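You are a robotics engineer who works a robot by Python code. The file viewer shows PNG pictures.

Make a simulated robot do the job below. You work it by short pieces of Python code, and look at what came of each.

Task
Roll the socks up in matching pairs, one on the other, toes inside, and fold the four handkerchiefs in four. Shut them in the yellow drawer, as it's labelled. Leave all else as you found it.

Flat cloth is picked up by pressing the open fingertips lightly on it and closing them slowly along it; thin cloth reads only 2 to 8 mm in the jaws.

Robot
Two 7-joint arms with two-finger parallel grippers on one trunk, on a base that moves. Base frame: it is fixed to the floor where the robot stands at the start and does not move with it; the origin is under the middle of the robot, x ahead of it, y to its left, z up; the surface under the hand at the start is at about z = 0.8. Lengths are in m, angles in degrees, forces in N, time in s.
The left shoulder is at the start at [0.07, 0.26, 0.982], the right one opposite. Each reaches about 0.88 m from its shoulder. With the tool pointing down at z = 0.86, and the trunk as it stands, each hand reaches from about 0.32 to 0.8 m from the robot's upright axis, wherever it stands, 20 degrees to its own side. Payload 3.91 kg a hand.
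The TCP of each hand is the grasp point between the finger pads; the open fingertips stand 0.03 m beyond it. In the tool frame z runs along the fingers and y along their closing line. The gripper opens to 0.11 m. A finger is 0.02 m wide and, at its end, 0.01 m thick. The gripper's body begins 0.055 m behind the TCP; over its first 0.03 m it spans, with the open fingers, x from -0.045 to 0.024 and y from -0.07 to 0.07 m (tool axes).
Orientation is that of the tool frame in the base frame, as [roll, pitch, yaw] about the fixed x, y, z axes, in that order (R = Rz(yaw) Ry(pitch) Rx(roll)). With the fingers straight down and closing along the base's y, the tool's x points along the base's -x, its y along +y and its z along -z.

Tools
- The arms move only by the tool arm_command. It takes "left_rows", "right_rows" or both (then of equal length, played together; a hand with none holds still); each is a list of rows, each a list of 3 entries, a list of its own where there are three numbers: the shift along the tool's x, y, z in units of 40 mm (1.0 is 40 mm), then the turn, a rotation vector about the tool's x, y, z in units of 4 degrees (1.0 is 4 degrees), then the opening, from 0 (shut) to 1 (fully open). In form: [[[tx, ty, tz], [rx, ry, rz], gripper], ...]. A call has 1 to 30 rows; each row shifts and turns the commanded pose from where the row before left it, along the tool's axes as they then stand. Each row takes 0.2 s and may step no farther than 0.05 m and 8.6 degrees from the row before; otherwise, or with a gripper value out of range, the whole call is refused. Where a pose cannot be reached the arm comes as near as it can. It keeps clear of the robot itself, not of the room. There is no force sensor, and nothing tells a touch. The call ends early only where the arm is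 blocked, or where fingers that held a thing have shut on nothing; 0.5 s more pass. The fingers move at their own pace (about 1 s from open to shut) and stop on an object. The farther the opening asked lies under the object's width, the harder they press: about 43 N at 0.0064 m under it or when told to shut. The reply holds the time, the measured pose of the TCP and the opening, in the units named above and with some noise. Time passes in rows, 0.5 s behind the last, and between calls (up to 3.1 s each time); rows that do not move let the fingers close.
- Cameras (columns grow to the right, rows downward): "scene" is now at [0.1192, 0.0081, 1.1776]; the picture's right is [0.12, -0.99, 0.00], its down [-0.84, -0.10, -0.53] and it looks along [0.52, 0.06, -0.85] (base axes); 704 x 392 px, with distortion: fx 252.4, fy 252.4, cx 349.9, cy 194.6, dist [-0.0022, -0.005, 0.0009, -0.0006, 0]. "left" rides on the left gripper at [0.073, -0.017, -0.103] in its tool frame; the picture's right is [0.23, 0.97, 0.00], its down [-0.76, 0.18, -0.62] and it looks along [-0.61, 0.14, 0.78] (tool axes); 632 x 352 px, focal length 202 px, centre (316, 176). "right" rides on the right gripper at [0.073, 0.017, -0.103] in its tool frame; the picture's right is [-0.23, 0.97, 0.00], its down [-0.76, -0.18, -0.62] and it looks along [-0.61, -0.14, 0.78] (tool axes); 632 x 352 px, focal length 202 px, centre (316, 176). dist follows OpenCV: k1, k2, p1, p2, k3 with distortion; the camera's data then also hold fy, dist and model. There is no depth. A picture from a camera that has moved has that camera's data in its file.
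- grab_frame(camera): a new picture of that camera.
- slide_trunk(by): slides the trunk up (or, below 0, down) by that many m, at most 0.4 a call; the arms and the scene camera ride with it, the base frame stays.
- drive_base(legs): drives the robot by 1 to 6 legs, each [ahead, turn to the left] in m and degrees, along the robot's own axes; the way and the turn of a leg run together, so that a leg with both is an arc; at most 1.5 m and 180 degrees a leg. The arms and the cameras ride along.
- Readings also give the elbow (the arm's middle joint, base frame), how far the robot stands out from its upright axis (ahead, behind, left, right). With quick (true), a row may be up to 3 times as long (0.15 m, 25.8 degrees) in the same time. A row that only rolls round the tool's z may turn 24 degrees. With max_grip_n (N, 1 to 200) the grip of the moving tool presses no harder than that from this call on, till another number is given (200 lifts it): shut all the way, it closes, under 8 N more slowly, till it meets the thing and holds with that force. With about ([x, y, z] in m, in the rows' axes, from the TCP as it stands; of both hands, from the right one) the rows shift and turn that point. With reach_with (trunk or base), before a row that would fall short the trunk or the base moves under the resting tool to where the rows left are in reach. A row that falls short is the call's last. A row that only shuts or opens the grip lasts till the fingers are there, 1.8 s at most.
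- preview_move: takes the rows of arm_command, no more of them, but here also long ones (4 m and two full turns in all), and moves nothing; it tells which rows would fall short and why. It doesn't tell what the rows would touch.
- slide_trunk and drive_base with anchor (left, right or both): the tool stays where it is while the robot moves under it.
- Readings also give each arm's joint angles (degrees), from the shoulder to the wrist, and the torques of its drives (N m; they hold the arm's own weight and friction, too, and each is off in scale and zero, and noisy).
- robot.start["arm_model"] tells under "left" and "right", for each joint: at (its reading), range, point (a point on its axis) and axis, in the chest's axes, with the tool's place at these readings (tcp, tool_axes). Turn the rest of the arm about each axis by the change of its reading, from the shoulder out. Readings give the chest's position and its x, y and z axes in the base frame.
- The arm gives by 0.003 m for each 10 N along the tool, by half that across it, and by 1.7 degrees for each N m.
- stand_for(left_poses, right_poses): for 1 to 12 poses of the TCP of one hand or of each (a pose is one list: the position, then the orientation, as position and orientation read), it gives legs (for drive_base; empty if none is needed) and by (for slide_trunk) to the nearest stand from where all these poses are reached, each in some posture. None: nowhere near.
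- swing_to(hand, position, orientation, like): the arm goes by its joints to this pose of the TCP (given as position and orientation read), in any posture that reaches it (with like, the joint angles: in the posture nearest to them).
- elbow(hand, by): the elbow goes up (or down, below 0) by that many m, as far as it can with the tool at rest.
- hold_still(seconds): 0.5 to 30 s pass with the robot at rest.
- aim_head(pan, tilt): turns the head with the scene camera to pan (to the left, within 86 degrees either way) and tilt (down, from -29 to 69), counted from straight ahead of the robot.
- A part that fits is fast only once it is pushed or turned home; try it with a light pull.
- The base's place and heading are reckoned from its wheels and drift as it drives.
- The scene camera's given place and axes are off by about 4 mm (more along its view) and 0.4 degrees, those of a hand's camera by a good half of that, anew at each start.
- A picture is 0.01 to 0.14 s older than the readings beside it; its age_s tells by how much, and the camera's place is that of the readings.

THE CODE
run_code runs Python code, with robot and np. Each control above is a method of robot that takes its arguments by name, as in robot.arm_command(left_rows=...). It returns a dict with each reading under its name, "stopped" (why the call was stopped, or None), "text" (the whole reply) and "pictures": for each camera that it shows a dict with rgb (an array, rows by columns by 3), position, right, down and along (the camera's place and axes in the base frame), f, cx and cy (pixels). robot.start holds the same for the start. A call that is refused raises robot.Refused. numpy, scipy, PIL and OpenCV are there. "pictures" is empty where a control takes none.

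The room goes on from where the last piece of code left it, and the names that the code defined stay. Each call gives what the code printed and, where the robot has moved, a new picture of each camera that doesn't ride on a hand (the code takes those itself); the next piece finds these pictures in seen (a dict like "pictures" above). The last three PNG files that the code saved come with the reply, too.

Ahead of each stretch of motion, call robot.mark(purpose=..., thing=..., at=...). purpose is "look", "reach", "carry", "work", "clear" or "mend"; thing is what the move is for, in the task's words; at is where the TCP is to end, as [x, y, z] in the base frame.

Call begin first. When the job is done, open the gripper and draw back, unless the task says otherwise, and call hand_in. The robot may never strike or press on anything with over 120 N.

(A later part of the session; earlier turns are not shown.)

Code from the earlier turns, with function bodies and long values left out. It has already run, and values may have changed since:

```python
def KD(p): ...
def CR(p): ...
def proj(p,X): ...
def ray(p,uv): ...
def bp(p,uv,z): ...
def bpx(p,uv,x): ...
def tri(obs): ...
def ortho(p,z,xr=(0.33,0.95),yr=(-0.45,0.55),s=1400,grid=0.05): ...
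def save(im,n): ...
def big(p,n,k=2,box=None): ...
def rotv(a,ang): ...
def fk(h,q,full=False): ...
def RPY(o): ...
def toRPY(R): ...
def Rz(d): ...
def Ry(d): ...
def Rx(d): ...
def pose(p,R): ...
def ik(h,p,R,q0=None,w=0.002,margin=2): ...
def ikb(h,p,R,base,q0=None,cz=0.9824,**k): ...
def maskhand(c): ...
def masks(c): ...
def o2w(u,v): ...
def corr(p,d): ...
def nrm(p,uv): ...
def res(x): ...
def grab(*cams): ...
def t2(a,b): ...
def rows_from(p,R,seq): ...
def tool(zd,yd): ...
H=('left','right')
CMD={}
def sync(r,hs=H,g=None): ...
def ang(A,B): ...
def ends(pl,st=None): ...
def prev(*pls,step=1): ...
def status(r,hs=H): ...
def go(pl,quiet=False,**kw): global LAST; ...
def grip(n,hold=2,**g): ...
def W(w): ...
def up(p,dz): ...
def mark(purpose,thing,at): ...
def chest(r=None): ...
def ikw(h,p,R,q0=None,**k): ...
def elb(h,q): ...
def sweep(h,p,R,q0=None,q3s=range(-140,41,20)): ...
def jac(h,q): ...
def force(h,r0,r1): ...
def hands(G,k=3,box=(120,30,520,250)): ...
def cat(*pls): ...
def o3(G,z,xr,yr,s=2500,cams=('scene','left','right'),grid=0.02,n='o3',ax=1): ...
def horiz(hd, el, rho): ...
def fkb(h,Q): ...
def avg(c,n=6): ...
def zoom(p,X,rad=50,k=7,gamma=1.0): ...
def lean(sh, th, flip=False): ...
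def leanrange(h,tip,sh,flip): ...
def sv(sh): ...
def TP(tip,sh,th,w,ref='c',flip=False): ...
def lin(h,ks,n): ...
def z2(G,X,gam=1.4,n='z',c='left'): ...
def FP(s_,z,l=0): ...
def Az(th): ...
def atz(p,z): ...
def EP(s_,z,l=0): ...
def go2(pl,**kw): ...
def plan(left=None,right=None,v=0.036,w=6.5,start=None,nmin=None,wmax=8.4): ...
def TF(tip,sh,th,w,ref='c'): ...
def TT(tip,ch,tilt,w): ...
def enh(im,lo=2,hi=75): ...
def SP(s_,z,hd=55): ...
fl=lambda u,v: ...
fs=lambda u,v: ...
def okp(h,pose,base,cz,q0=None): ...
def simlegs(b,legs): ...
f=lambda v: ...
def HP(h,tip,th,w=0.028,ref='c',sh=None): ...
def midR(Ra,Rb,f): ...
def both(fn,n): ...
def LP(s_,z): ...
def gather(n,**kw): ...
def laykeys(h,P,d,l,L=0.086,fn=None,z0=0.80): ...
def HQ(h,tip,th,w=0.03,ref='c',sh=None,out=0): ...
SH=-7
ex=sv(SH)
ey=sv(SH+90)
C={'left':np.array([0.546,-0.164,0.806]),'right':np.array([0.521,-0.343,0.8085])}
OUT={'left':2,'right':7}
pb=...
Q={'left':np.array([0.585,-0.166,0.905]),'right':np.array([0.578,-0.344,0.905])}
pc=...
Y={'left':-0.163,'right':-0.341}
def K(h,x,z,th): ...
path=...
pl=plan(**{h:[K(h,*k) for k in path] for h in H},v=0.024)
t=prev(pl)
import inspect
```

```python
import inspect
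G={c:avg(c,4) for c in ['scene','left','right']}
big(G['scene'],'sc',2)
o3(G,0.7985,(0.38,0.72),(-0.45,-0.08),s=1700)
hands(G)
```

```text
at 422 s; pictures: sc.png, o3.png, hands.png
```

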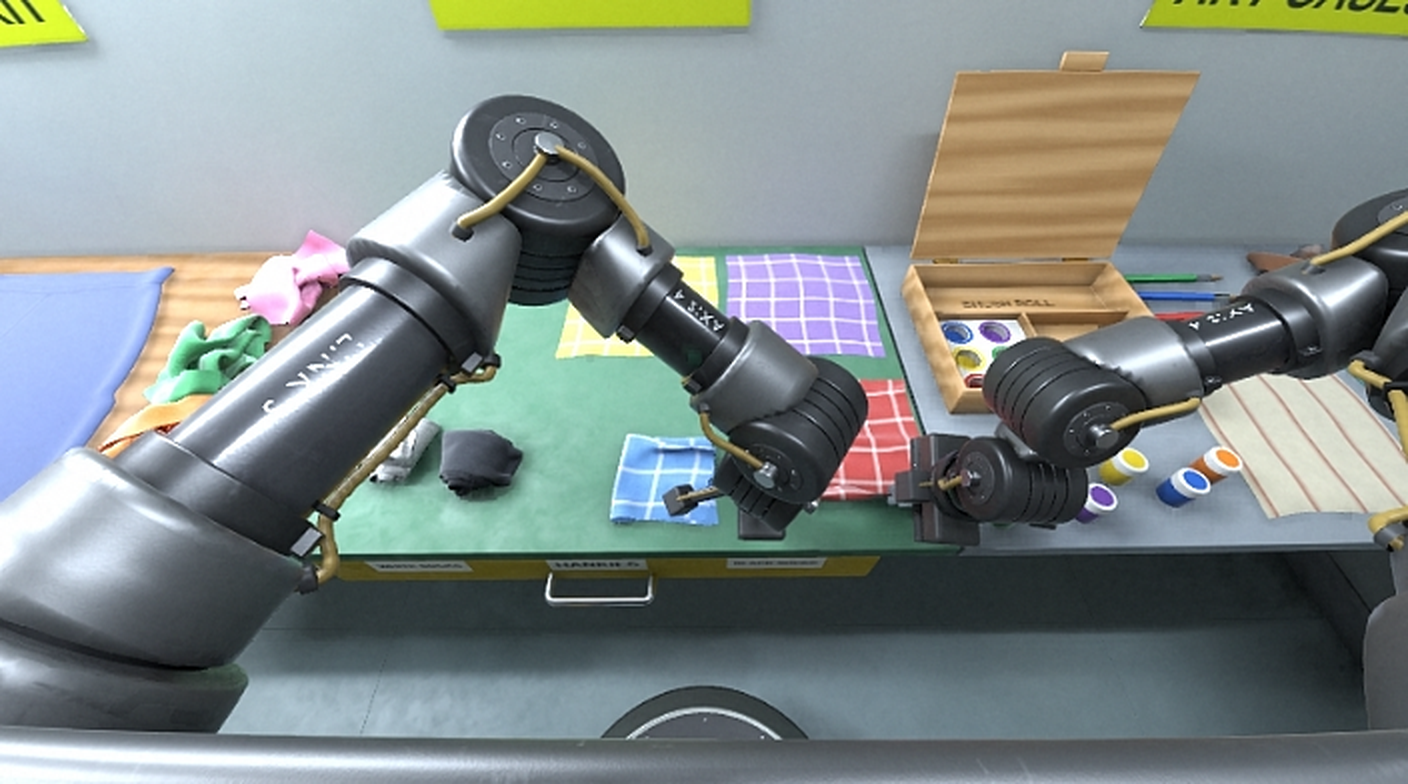

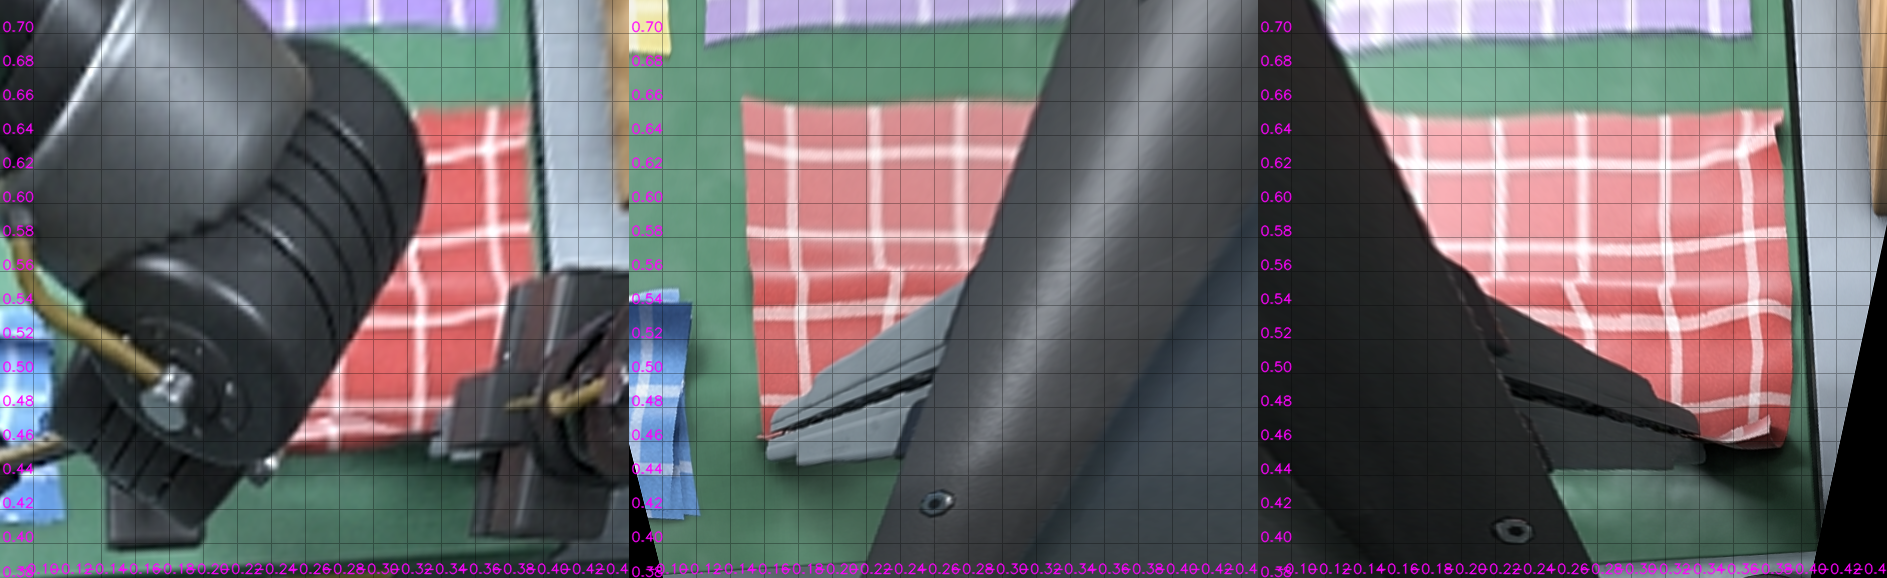

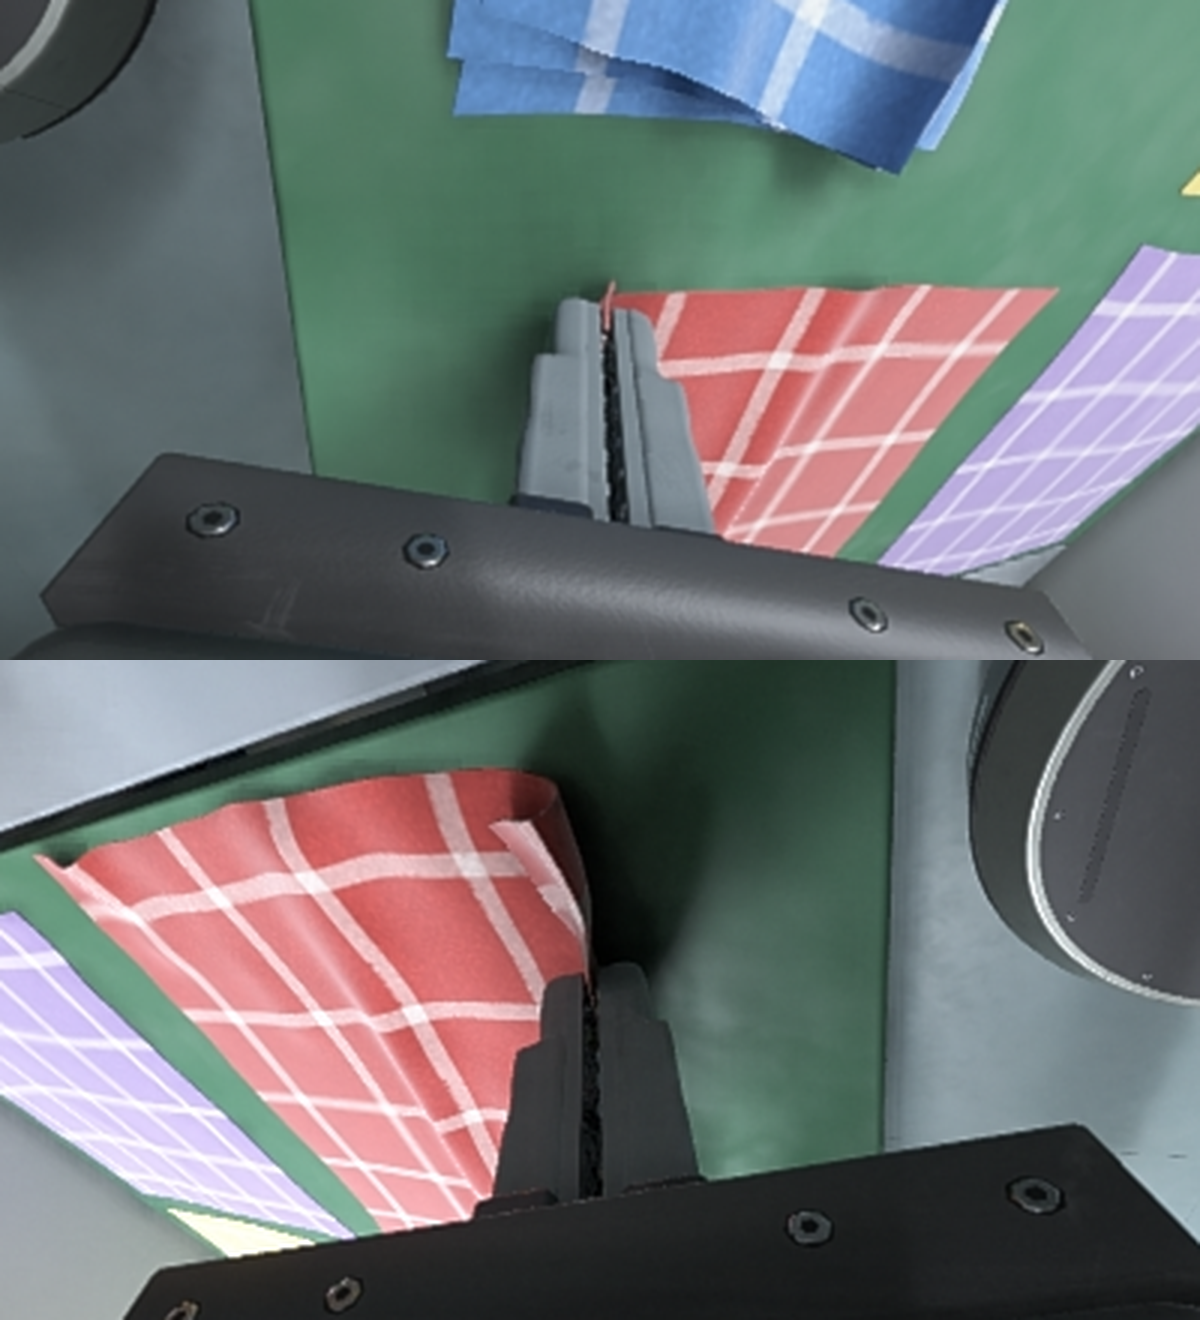

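```python
SH=1; ex=sv(SH); ey=sv(SH+90)
T0={'left':np.array([0.452,-0.163,0.812]),'right':np.array([0.456,-0.341,0.812])}
for h in H: print(HQ(h,T0[h],-22,0,out=OUT[h])[0],CMD[h][0])
C={'left':np.array([0.533,-0.172,0.84]),'right':np.array([0.532,-0.357,0.84])}
def f(h): return [HQ(h,T0[h]+[0,0,0.001],-20,0.014,'B',out=OUT[h]),HQ(h,T0[h]+[0,0,0.012],-16,0.026,'B',out=OUT[h])]
p1=both(f,[2,2])
p2=plan(**{h:[HQ(h,T0[h]+[0.008,0,0.04],-10,0.032,out=OUT[h]),HQ(h,C[h],0,0.036,out={'left':3,'right':3}[h])] for h in H},start=ends(p1))
prev(p1,p2)
mark('mend','red handkerchief',HQ('left',C['left'],0,0.036)[0])
go(cat(p1,p2))
G={c:avg(c,4) for c in ['scene','left','right']}
o3(G,0.7985,(0.38,0.72),(-0.45,-0.08),s=1700)
hands(G)
```

```text
[ 0.4407 -0.1622  0.8398] [ 0.4407 -0.1622  0.8398]
[ 0.4448 -0.3446  0.8396] [ 0.4448 -0.3446  0.8396]
9 rows: every row is in reach
t 424.6 9 rows
left [ 0.5333 -0.1703  0.8711] err mm [0.3 0.1 1.1] deg 0.1 w 0.0347 q [  96.  -12. -114.   78.  -64.   11.   89.] tq [24.45, 3.44, 9.01, -3.81, -0.16, 0.02, 0.17] el [0.461, 0.055, 1.221]
right [ 0.5325 -0.3576  0.8698] err mm [ 0.5  1.  -0.2] deg 0.0 w 0.035 q [ 101.   36. -121.  110.  -62.    1.   74.] tq [18.93, -0.34, 6.79, -0.88, 0.19, -0.14, 0.06] el [0.446, -0.564, 1.238]
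at 425 s; pictures: scene, o3.png, hands.png
```

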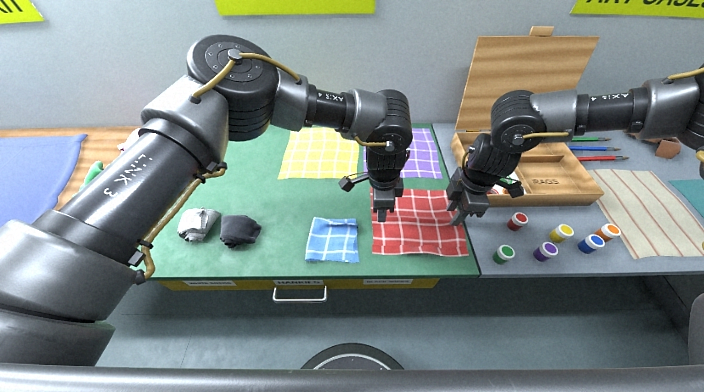

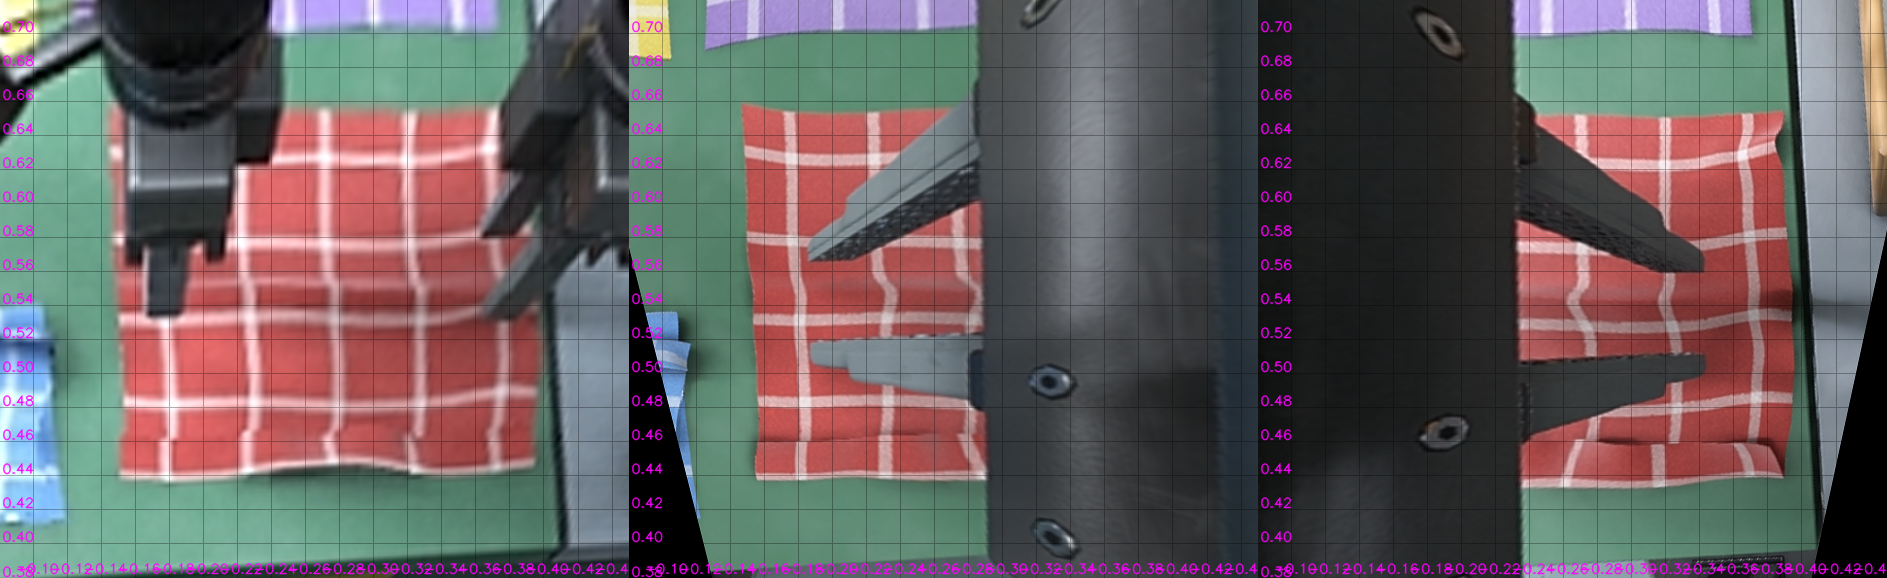

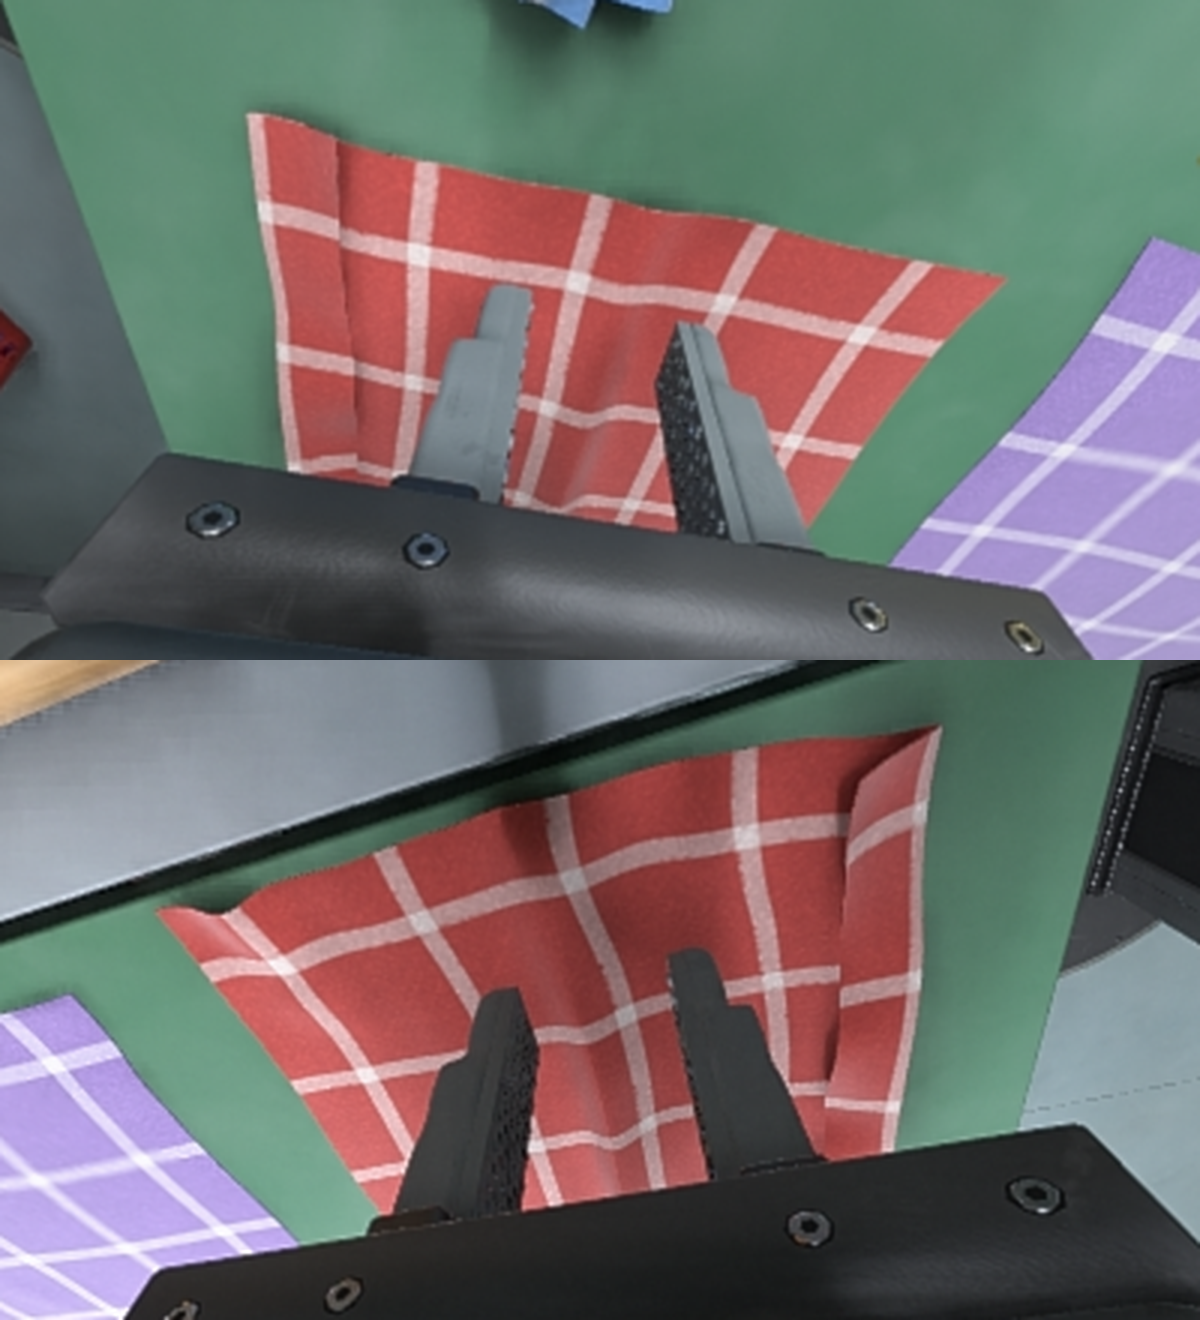

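```python
C={'left':np.array([0.535,-0.172,0.8003]),'right':np.array([0.535,-0.364,0.8006])}
OUT={'left':3,'right':3}
p1=plan(**{h:[HQ(h,atz(C[h],0.812),0,0.034,out=OUT[h]),HQ(h,C[h],0,0.034,out=OUT[h])] for h in H},nmin=[2,2])
prev(p1)
mark('reach','red handkerchief',HQ('left',C['left'],0,0.034)[0])
r0=go(p1)
G={c:avg(c,3) for c in ['scene','left','right']}
o3(G,0.7985,(0.38,0.72),(-0.45,-0.08),s=1700)
hands(G)
```

```text
4 rows: every row is in reach
t 426.2 4 rows
left [ 0.5346 -0.1702  0.8317] err mm [-0.4  0.2  1.4] deg 0.1 w 0.0317 q [  92.  -13. -116.   74.  -62.    9.   87.] tq [23.0, 2.23, 7.86, -3.32, -0.11, 0.01, 0.14] el [0.461, 0.049, 1.191]
right [ 0.5358 -0.3643  0.8315] err mm [0.8 1.3 0.9] deg 0.2 w 0.034 q [  97.   36. -123.  107.  -58.   -2.   70.] tq [17.94, -1.13, 6.02, -0.31, -0.05, 0.02, 0.04] el [0.449, -0.562, 1.214]
at 426 s; pictures: scene, o3.png, hands.png
```

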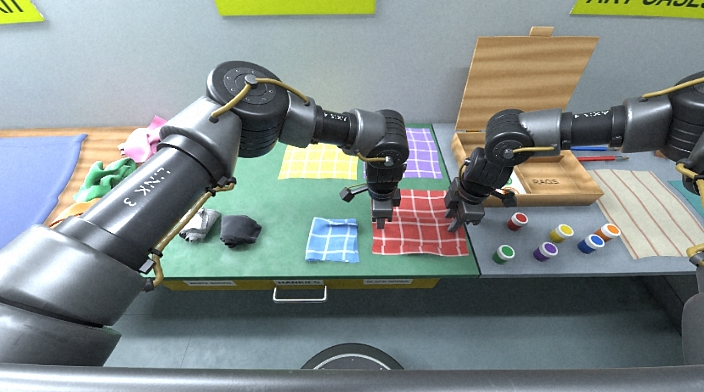

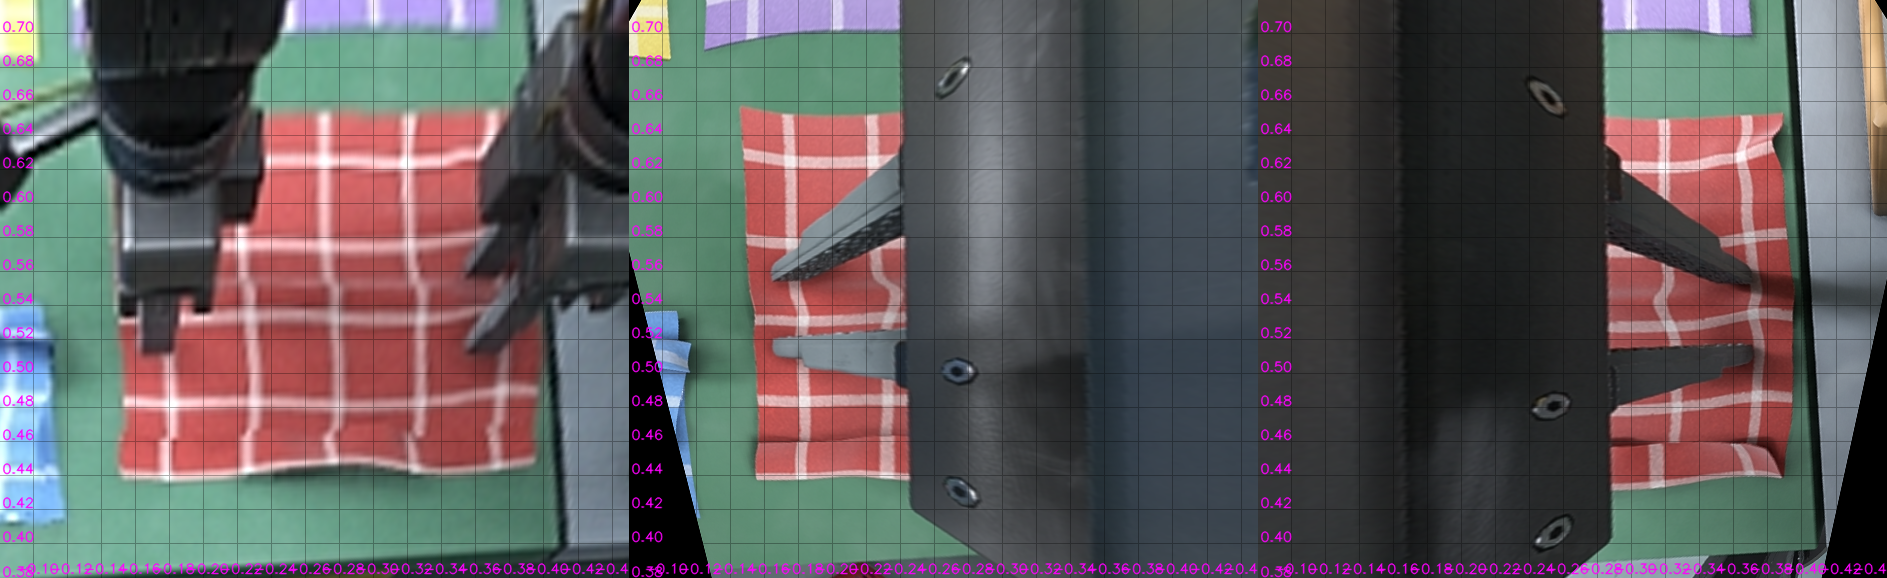

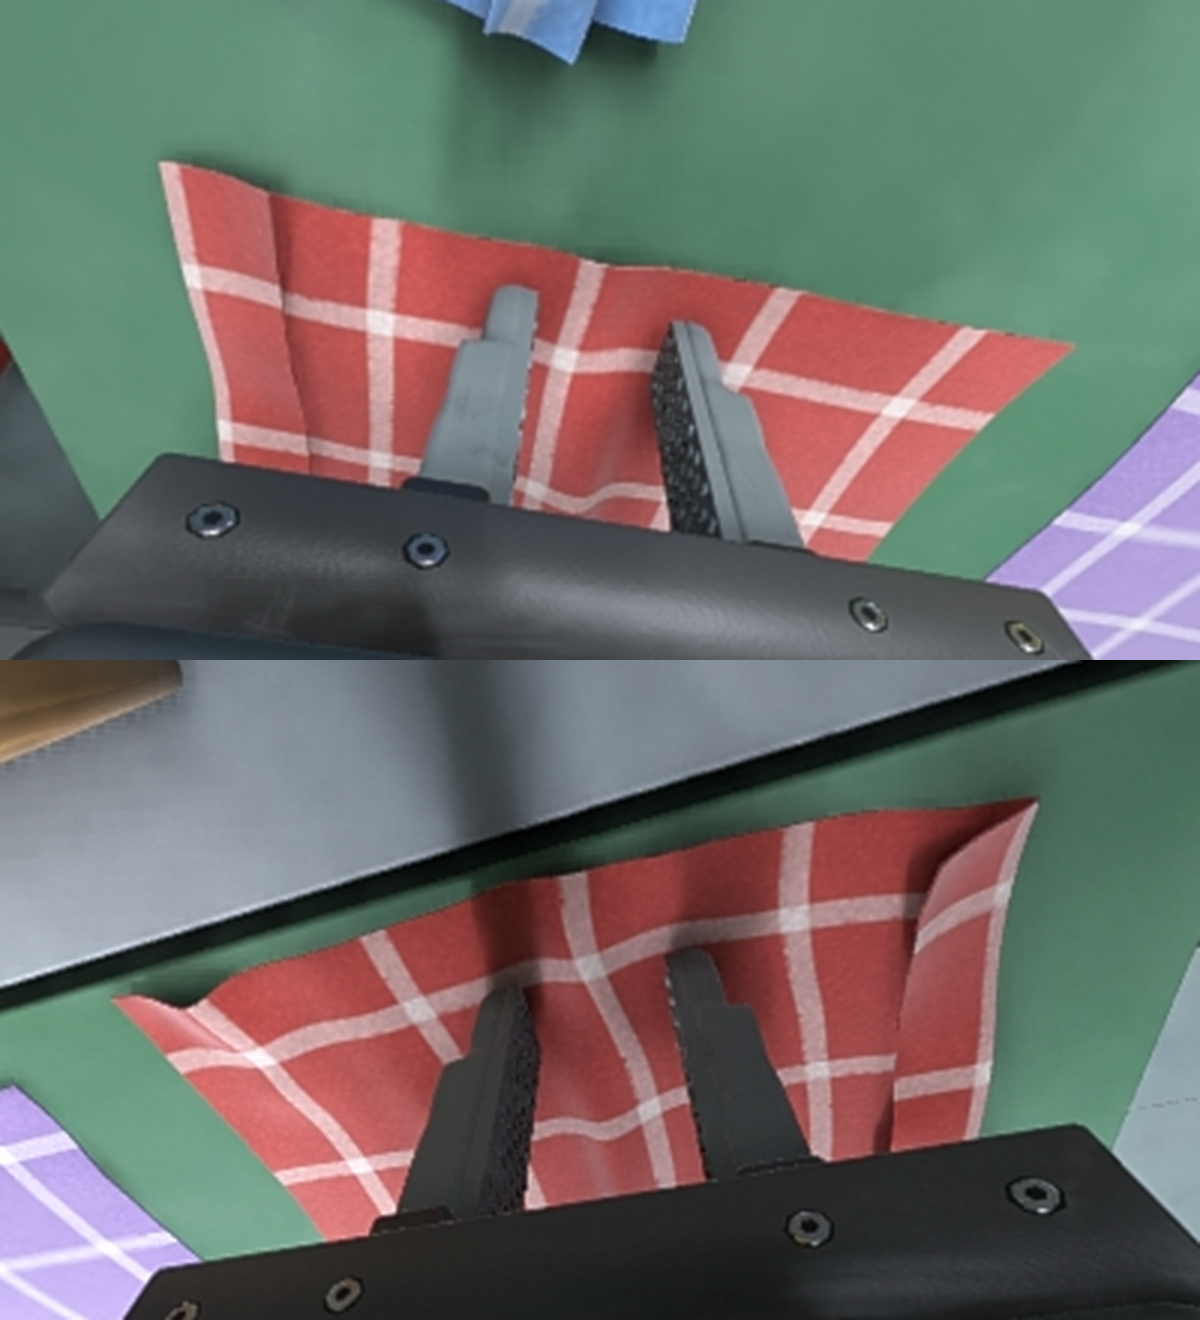

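```python
mark('work','red handkerchief',CMD['left'][0])
def f(h): return [HQ(h,C[h]+[0,0,-0.0004],0,0.028,out=OUT[h]),HQ(h,C[h]+[0,0,-0.0002],0,0.0,out=OUT[h]),HQ(h,C[h]+[0,0,0.0002],0,0.0,out=OUT[h])]
r1=go(both(f,[1,4,1]))
G={c:avg(c,3) for c in ['scene','left','right']}
o3(G,0.7985,(0.38,0.72),(-0.45,-0.08),s=1700)
hands(G)
```

```text
t 429.3 6 rows
left [ 0.5344 -0.1701  0.8317] err mm [-0.6  0.3  1.2] deg 0.2 w 0.002 q [  92.  -13. -116.   74.  -62.    9.   87.] tq [22.82, 2.5, 7.91, -3.41, -0.12, 0.07, 0.14] el [0.461, 0.048, 1.191]
right [ 0.5361 -0.3638  0.8315] err mm [1.1 1.8 0.7] deg 0.3 w 0.0017 q [  96.   36. -123.  106.  -58.   -2.   70.] tq [17.23, -0.86, 5.39, 0.02, 0.1, 0.03, 0.02] el [0.45, -0.561, 1.214]
at 429 s; pictures: scene, o3.png, hands.png
```

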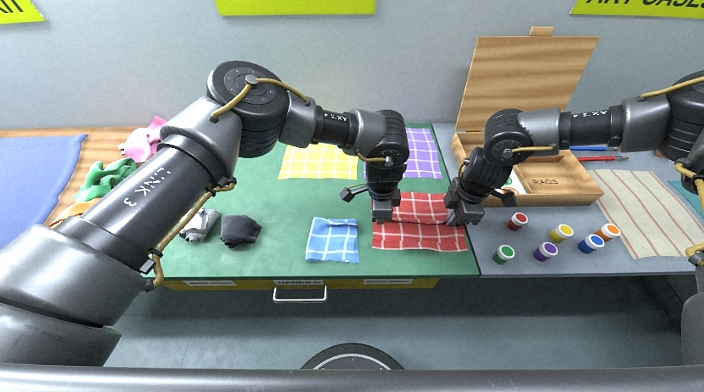

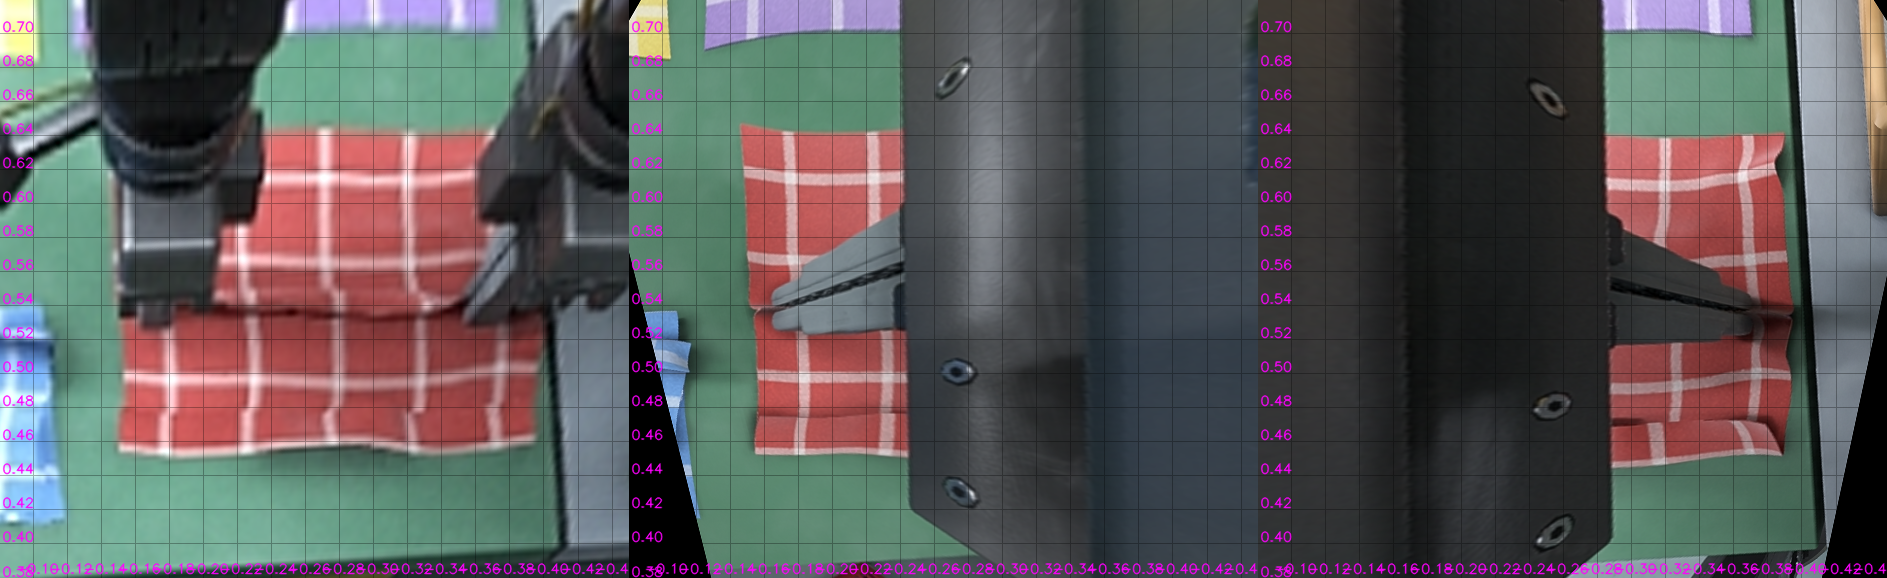

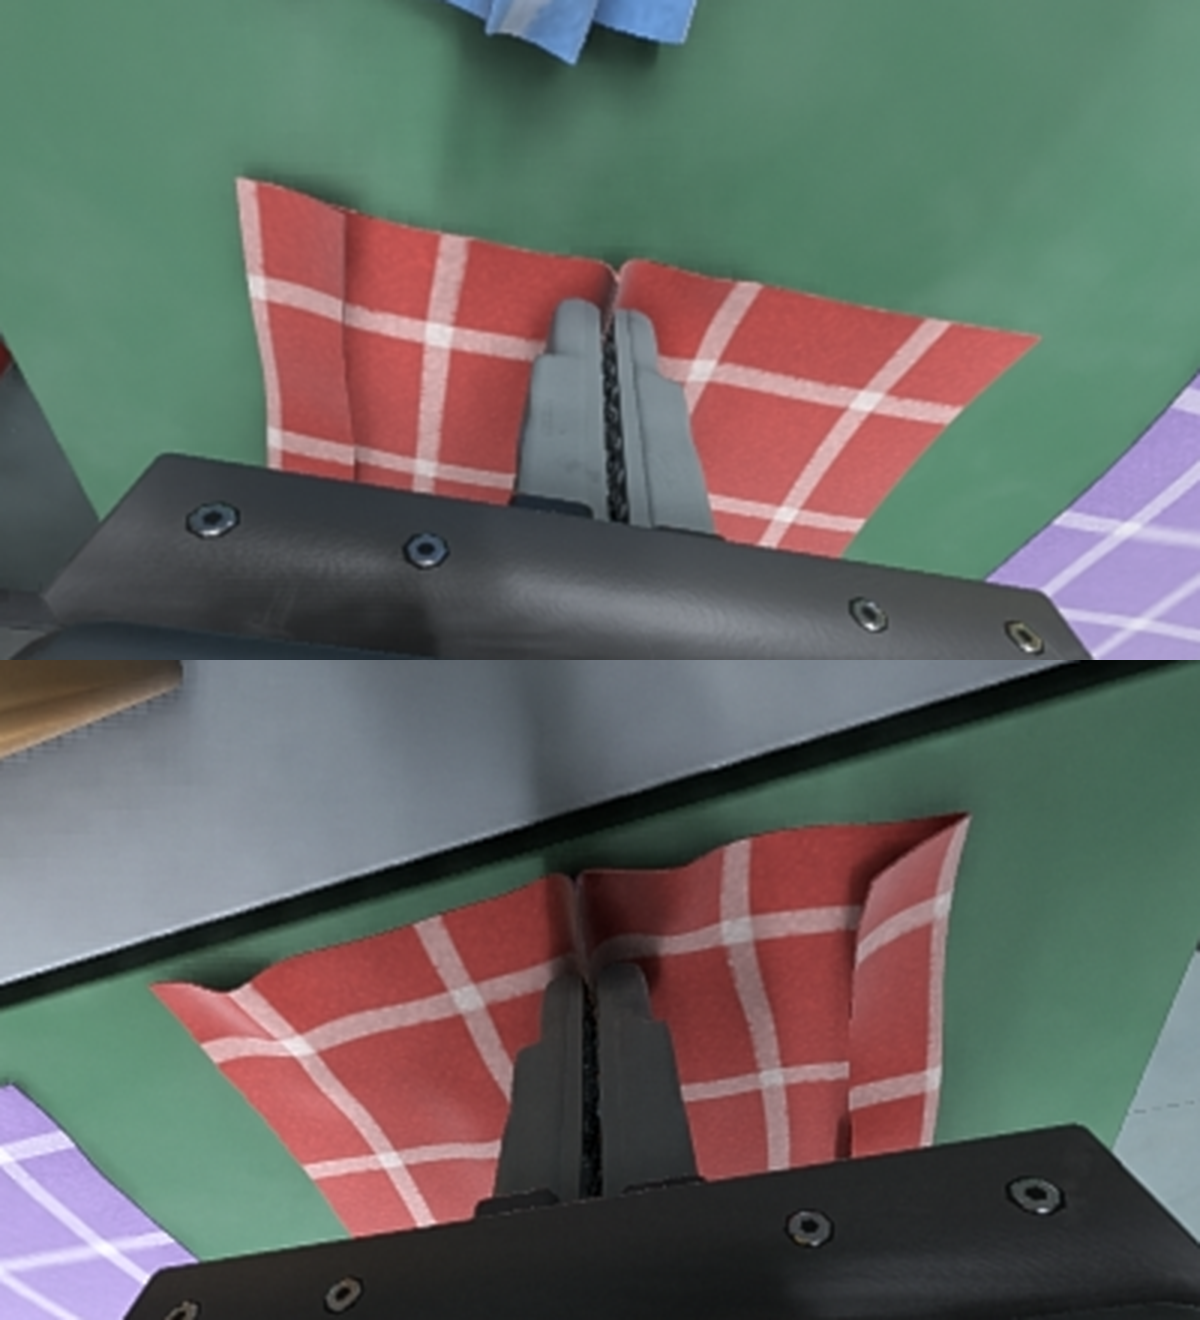

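```python
P={h:np.array([0.432,C[h][1]+0.002,0.0]) for h in H}
p1=plan(**{h:[HQ(h,C[h]+[-0.004,0,0.06],0,0,out=OUT[h]),HQ(h,C[h]+[-0.03,0.001,0.12],2,0,out=OUT[h]),HQ(h,P[h]+[0,0,0.928],8,0,out=OUT[h])] for h in H},v=0.03)
prev(p1)
mark('work','red handkerchief',p1['left'][-1][0])
r1=go(p1)
G={c:avg(c,3) for c in ['scene','left','right']}
big(G['scene'],'sc',4,(300,120,560,300))
hands(G)
```

```text
8 rows: every row is in reach
t 431.4 8 rows
left [ 0.4362 -0.1673  0.9578] err mm [0.1 1.1 0.1] deg 0.1 w 0.002 q [ 104.   -7. -101.   98.  -70.   18.  105.] tq [21.73, 4.76, 10.79, -3.39, -0.13, 0.45, 0.19] el [0.459, 0.081, 1.274]
right [ 0.4371 -0.362   0.9569] err mm [ 0.9  1.5 -0.8] deg 0.2 w 0.0017 q [ 112.   42. -116.  131.  -68.   13.   88.] tq [16.15, -3.04, 5.83, -1.2, -0.02, 0.15, 0.05] el [0.414, -0.593, 1.295]
at 433 s; pictures: scene, sc.png, hands.png
```

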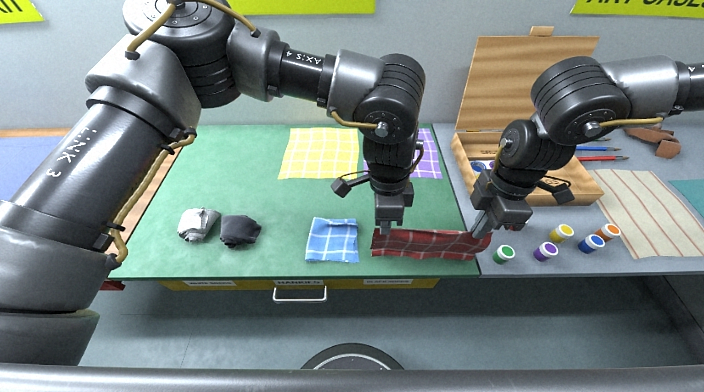

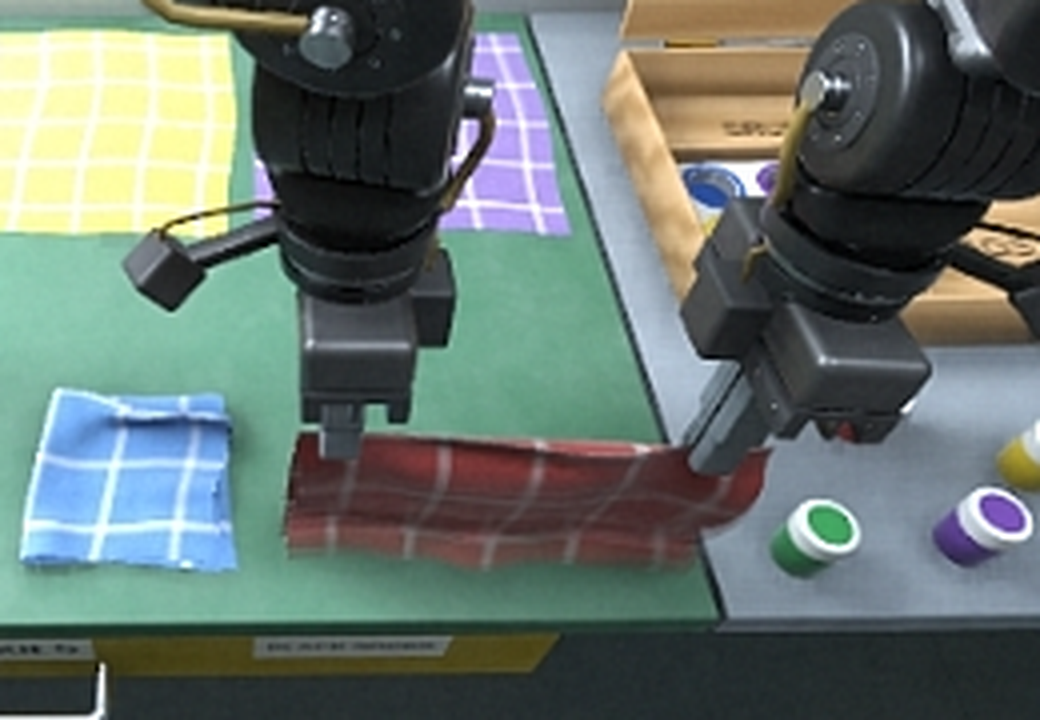

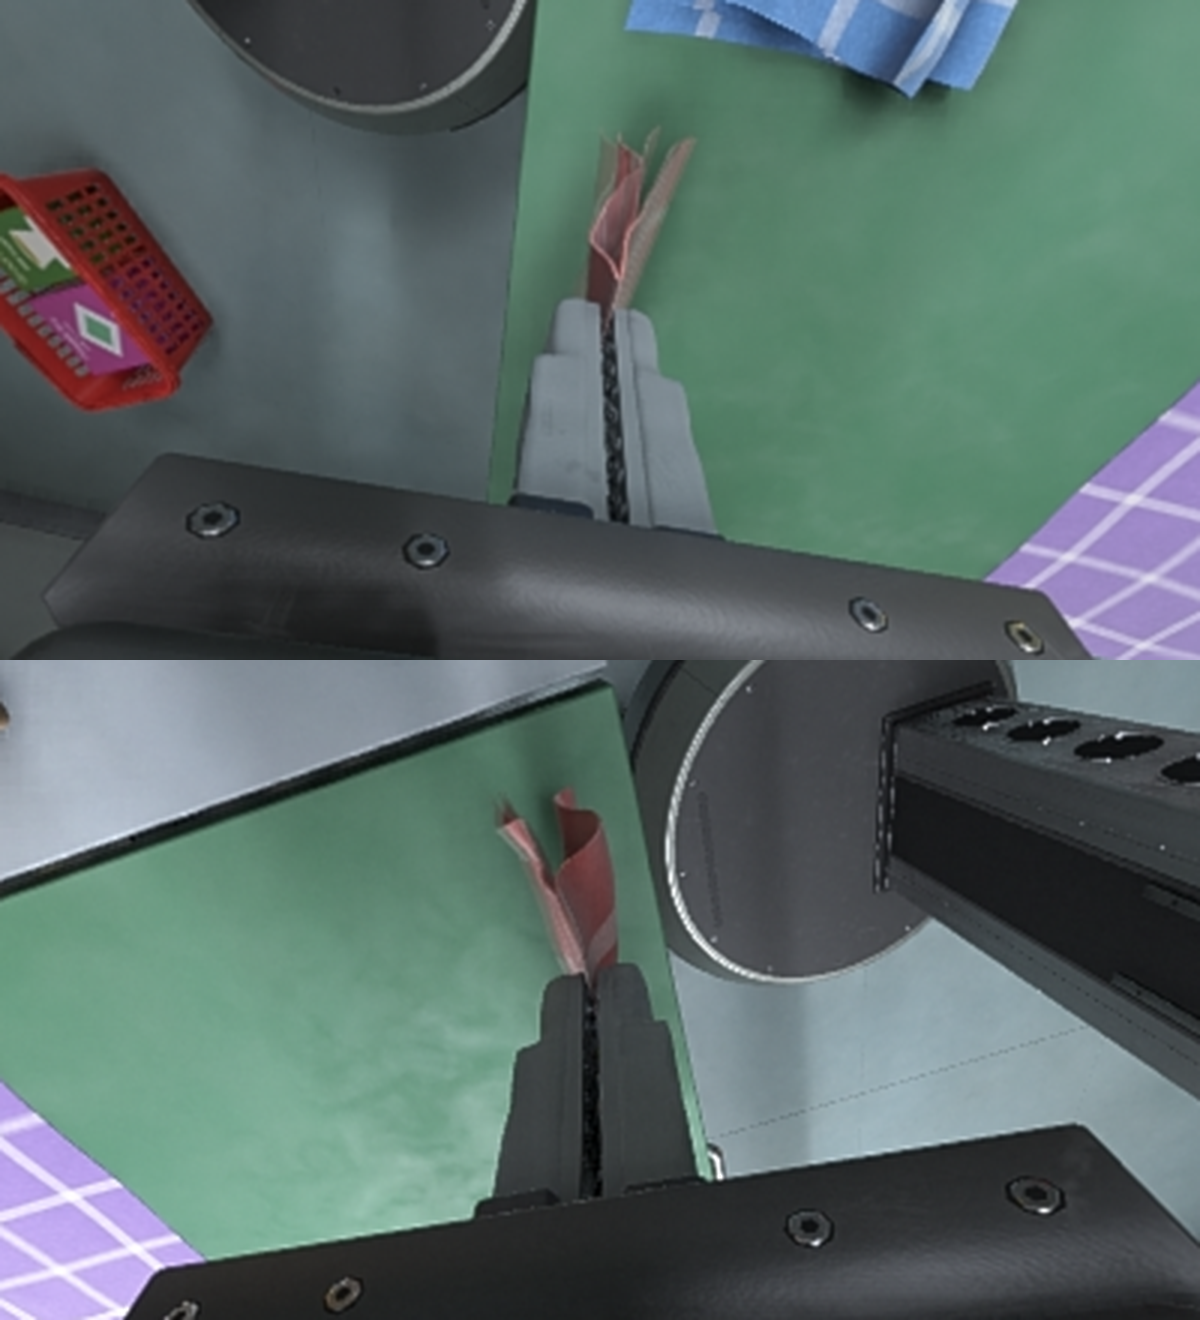

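```python
G=grab()
big(G['scene'],'sc',6,(350,190,520,290))
hands(G,4,(240,30,400,170))
fn=lambda h,t,th,w: HQ(h,t,th,w,out=OUT[h])
p2=plan(**{h:laykeys(h,P[h],1,36,L=0.106,fn=fn) for h in H},v=0.024)
prev(p2)
```

```text
9 rows: left hand would fall short: row 7, 8, 9 (row 7: joint 2, 3 at its end (1 is at the shoulder); short by 0.011 m and 1.0 degrees; no clear posture reaches the last pose from here; it does with the base 0.1 m ahead and 0.0 to the left; it does with the tool turned by [-8.0, -10.0, 7.0] degrees about the base axes; with reach_with the robot looks for a place from which the rows are in reach)
at 433 s; pictures: scene, sc.png, hands.png
```

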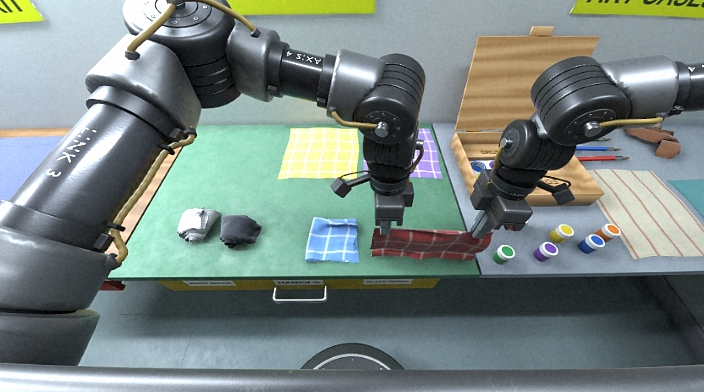

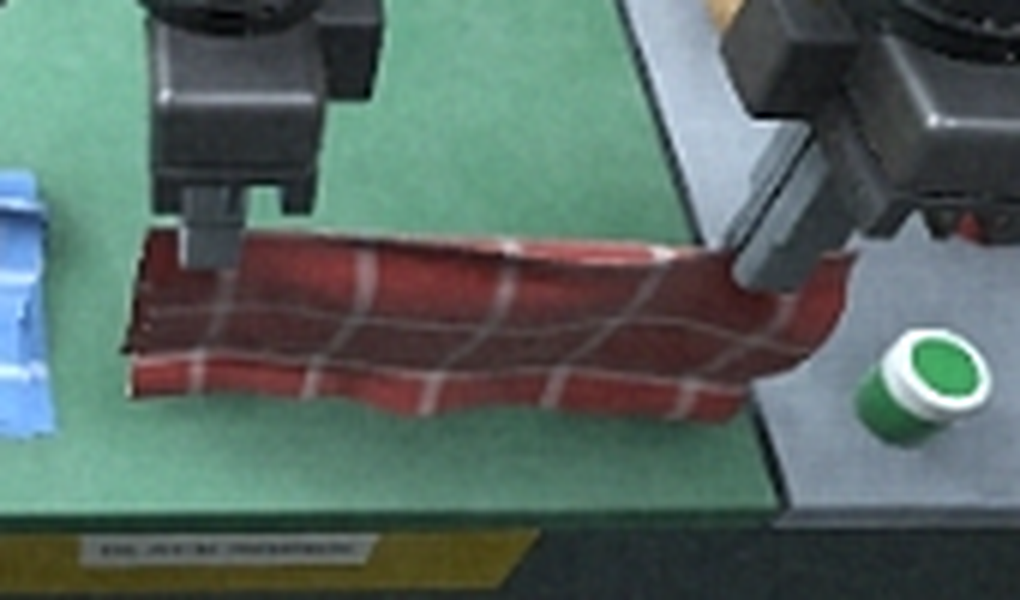

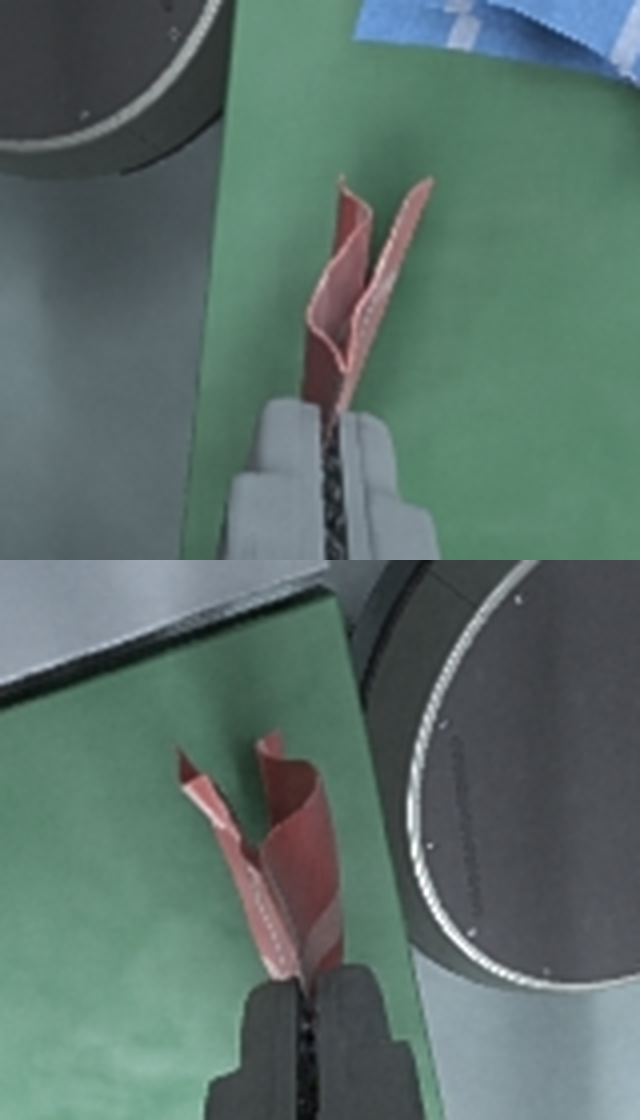

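```python
def lk(h,P,l,o,x0=-0.012,sh=None):
    ks=[(x0,0.110,0.3),(x0+0.035,0.102,0.5),(x0+0.066,0.084,0.7),(x0+0.100,0.050,0.88),(x0+0.122,0.011,1.0)]
    return [HQ(h,P+ex*a+[0,0,0.80+z],l*f,0,out=OUT[h]+(o-OUT[h])*f,sh=sh) for a,z,f in ks]
for l,o in ((32,3),(30,8),(28,3),(26,6),(24,3)):
    p2=plan(left=lk('left',P['left'],l,o),right=lk('right',P['right'],32,3),v=0.024)
    print(l,o); prev(p2)
```

```text
32 3
10 rows: left hand would fall short: row 9, 10 (row 9: joint 2, 3 at its end (1 is at the shoulder); short by 0.022 m and 2.0 degrees; the last pose is in reach with the trunk moved by -0.15 m; with reach_with the robot looks for a place from which the rows are in reach)
30 8
10 rows: every row is in reach
28 3
10 rows: left hand would fall short: row 9, 10 (row 9: joint 2, 3 at its end (1 is at the shoulder); short by 0.01 m and 1.0 degrees; the last pose is in reach with the trunk moved by -0.1 m; with reach_with the robot looks for a place from which the rows are in reach)
26 6
10 rows: every row is in reach
24 3
10 rows: every row is in reach
at 433 s; pictures: scene
```

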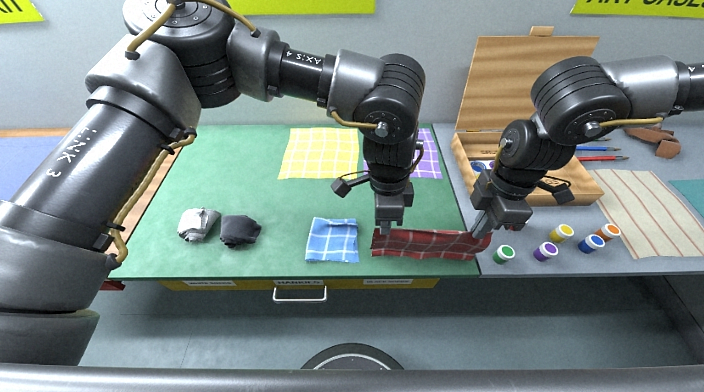

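```python
P['left']=P['left']+[0,-0.0015,0]
p2=plan(left=lk('left',P['left'],30,8),right=lk('right',P['right'],32,3),v=0.022)
mark('work','red handkerchief',p2['left'][-1][0])
r1=go(p2)
G=grab()
big(G['scene'],'sc',5,(330,150,530,290))
hands(G)
o3(G,0.7985,(0.38,0.64),(-0.45,-0.08),s=1700)
```

```text
t 436.0 11 rows
left [ 0.5552 -0.1646  0.8384] err mm [-1.7  1.1  1.7] deg 0.5 w 0.002 q [  90.  -24. -146.   41.  -40.   70.   81.] tq [26.2, 2.86, 3.77, -5.74, -0.18, 0.77, 0.15] el [0.441, -0.007, 1.169]
right [ 0.559  -0.36    0.8361] err mm [ 1.1  1.1 -0.3] deg 0.2 w 0.0017 q [  94.   16. -134.   66.  -72.   46.   45.] tq [23.87, 0.24, 4.63, -1.96, -0.66, 0.34, 0.04] el [0.493, -0.442, 1.194]
at 436 s; pictures: scene, sc.png, hands.png, o3.png
```

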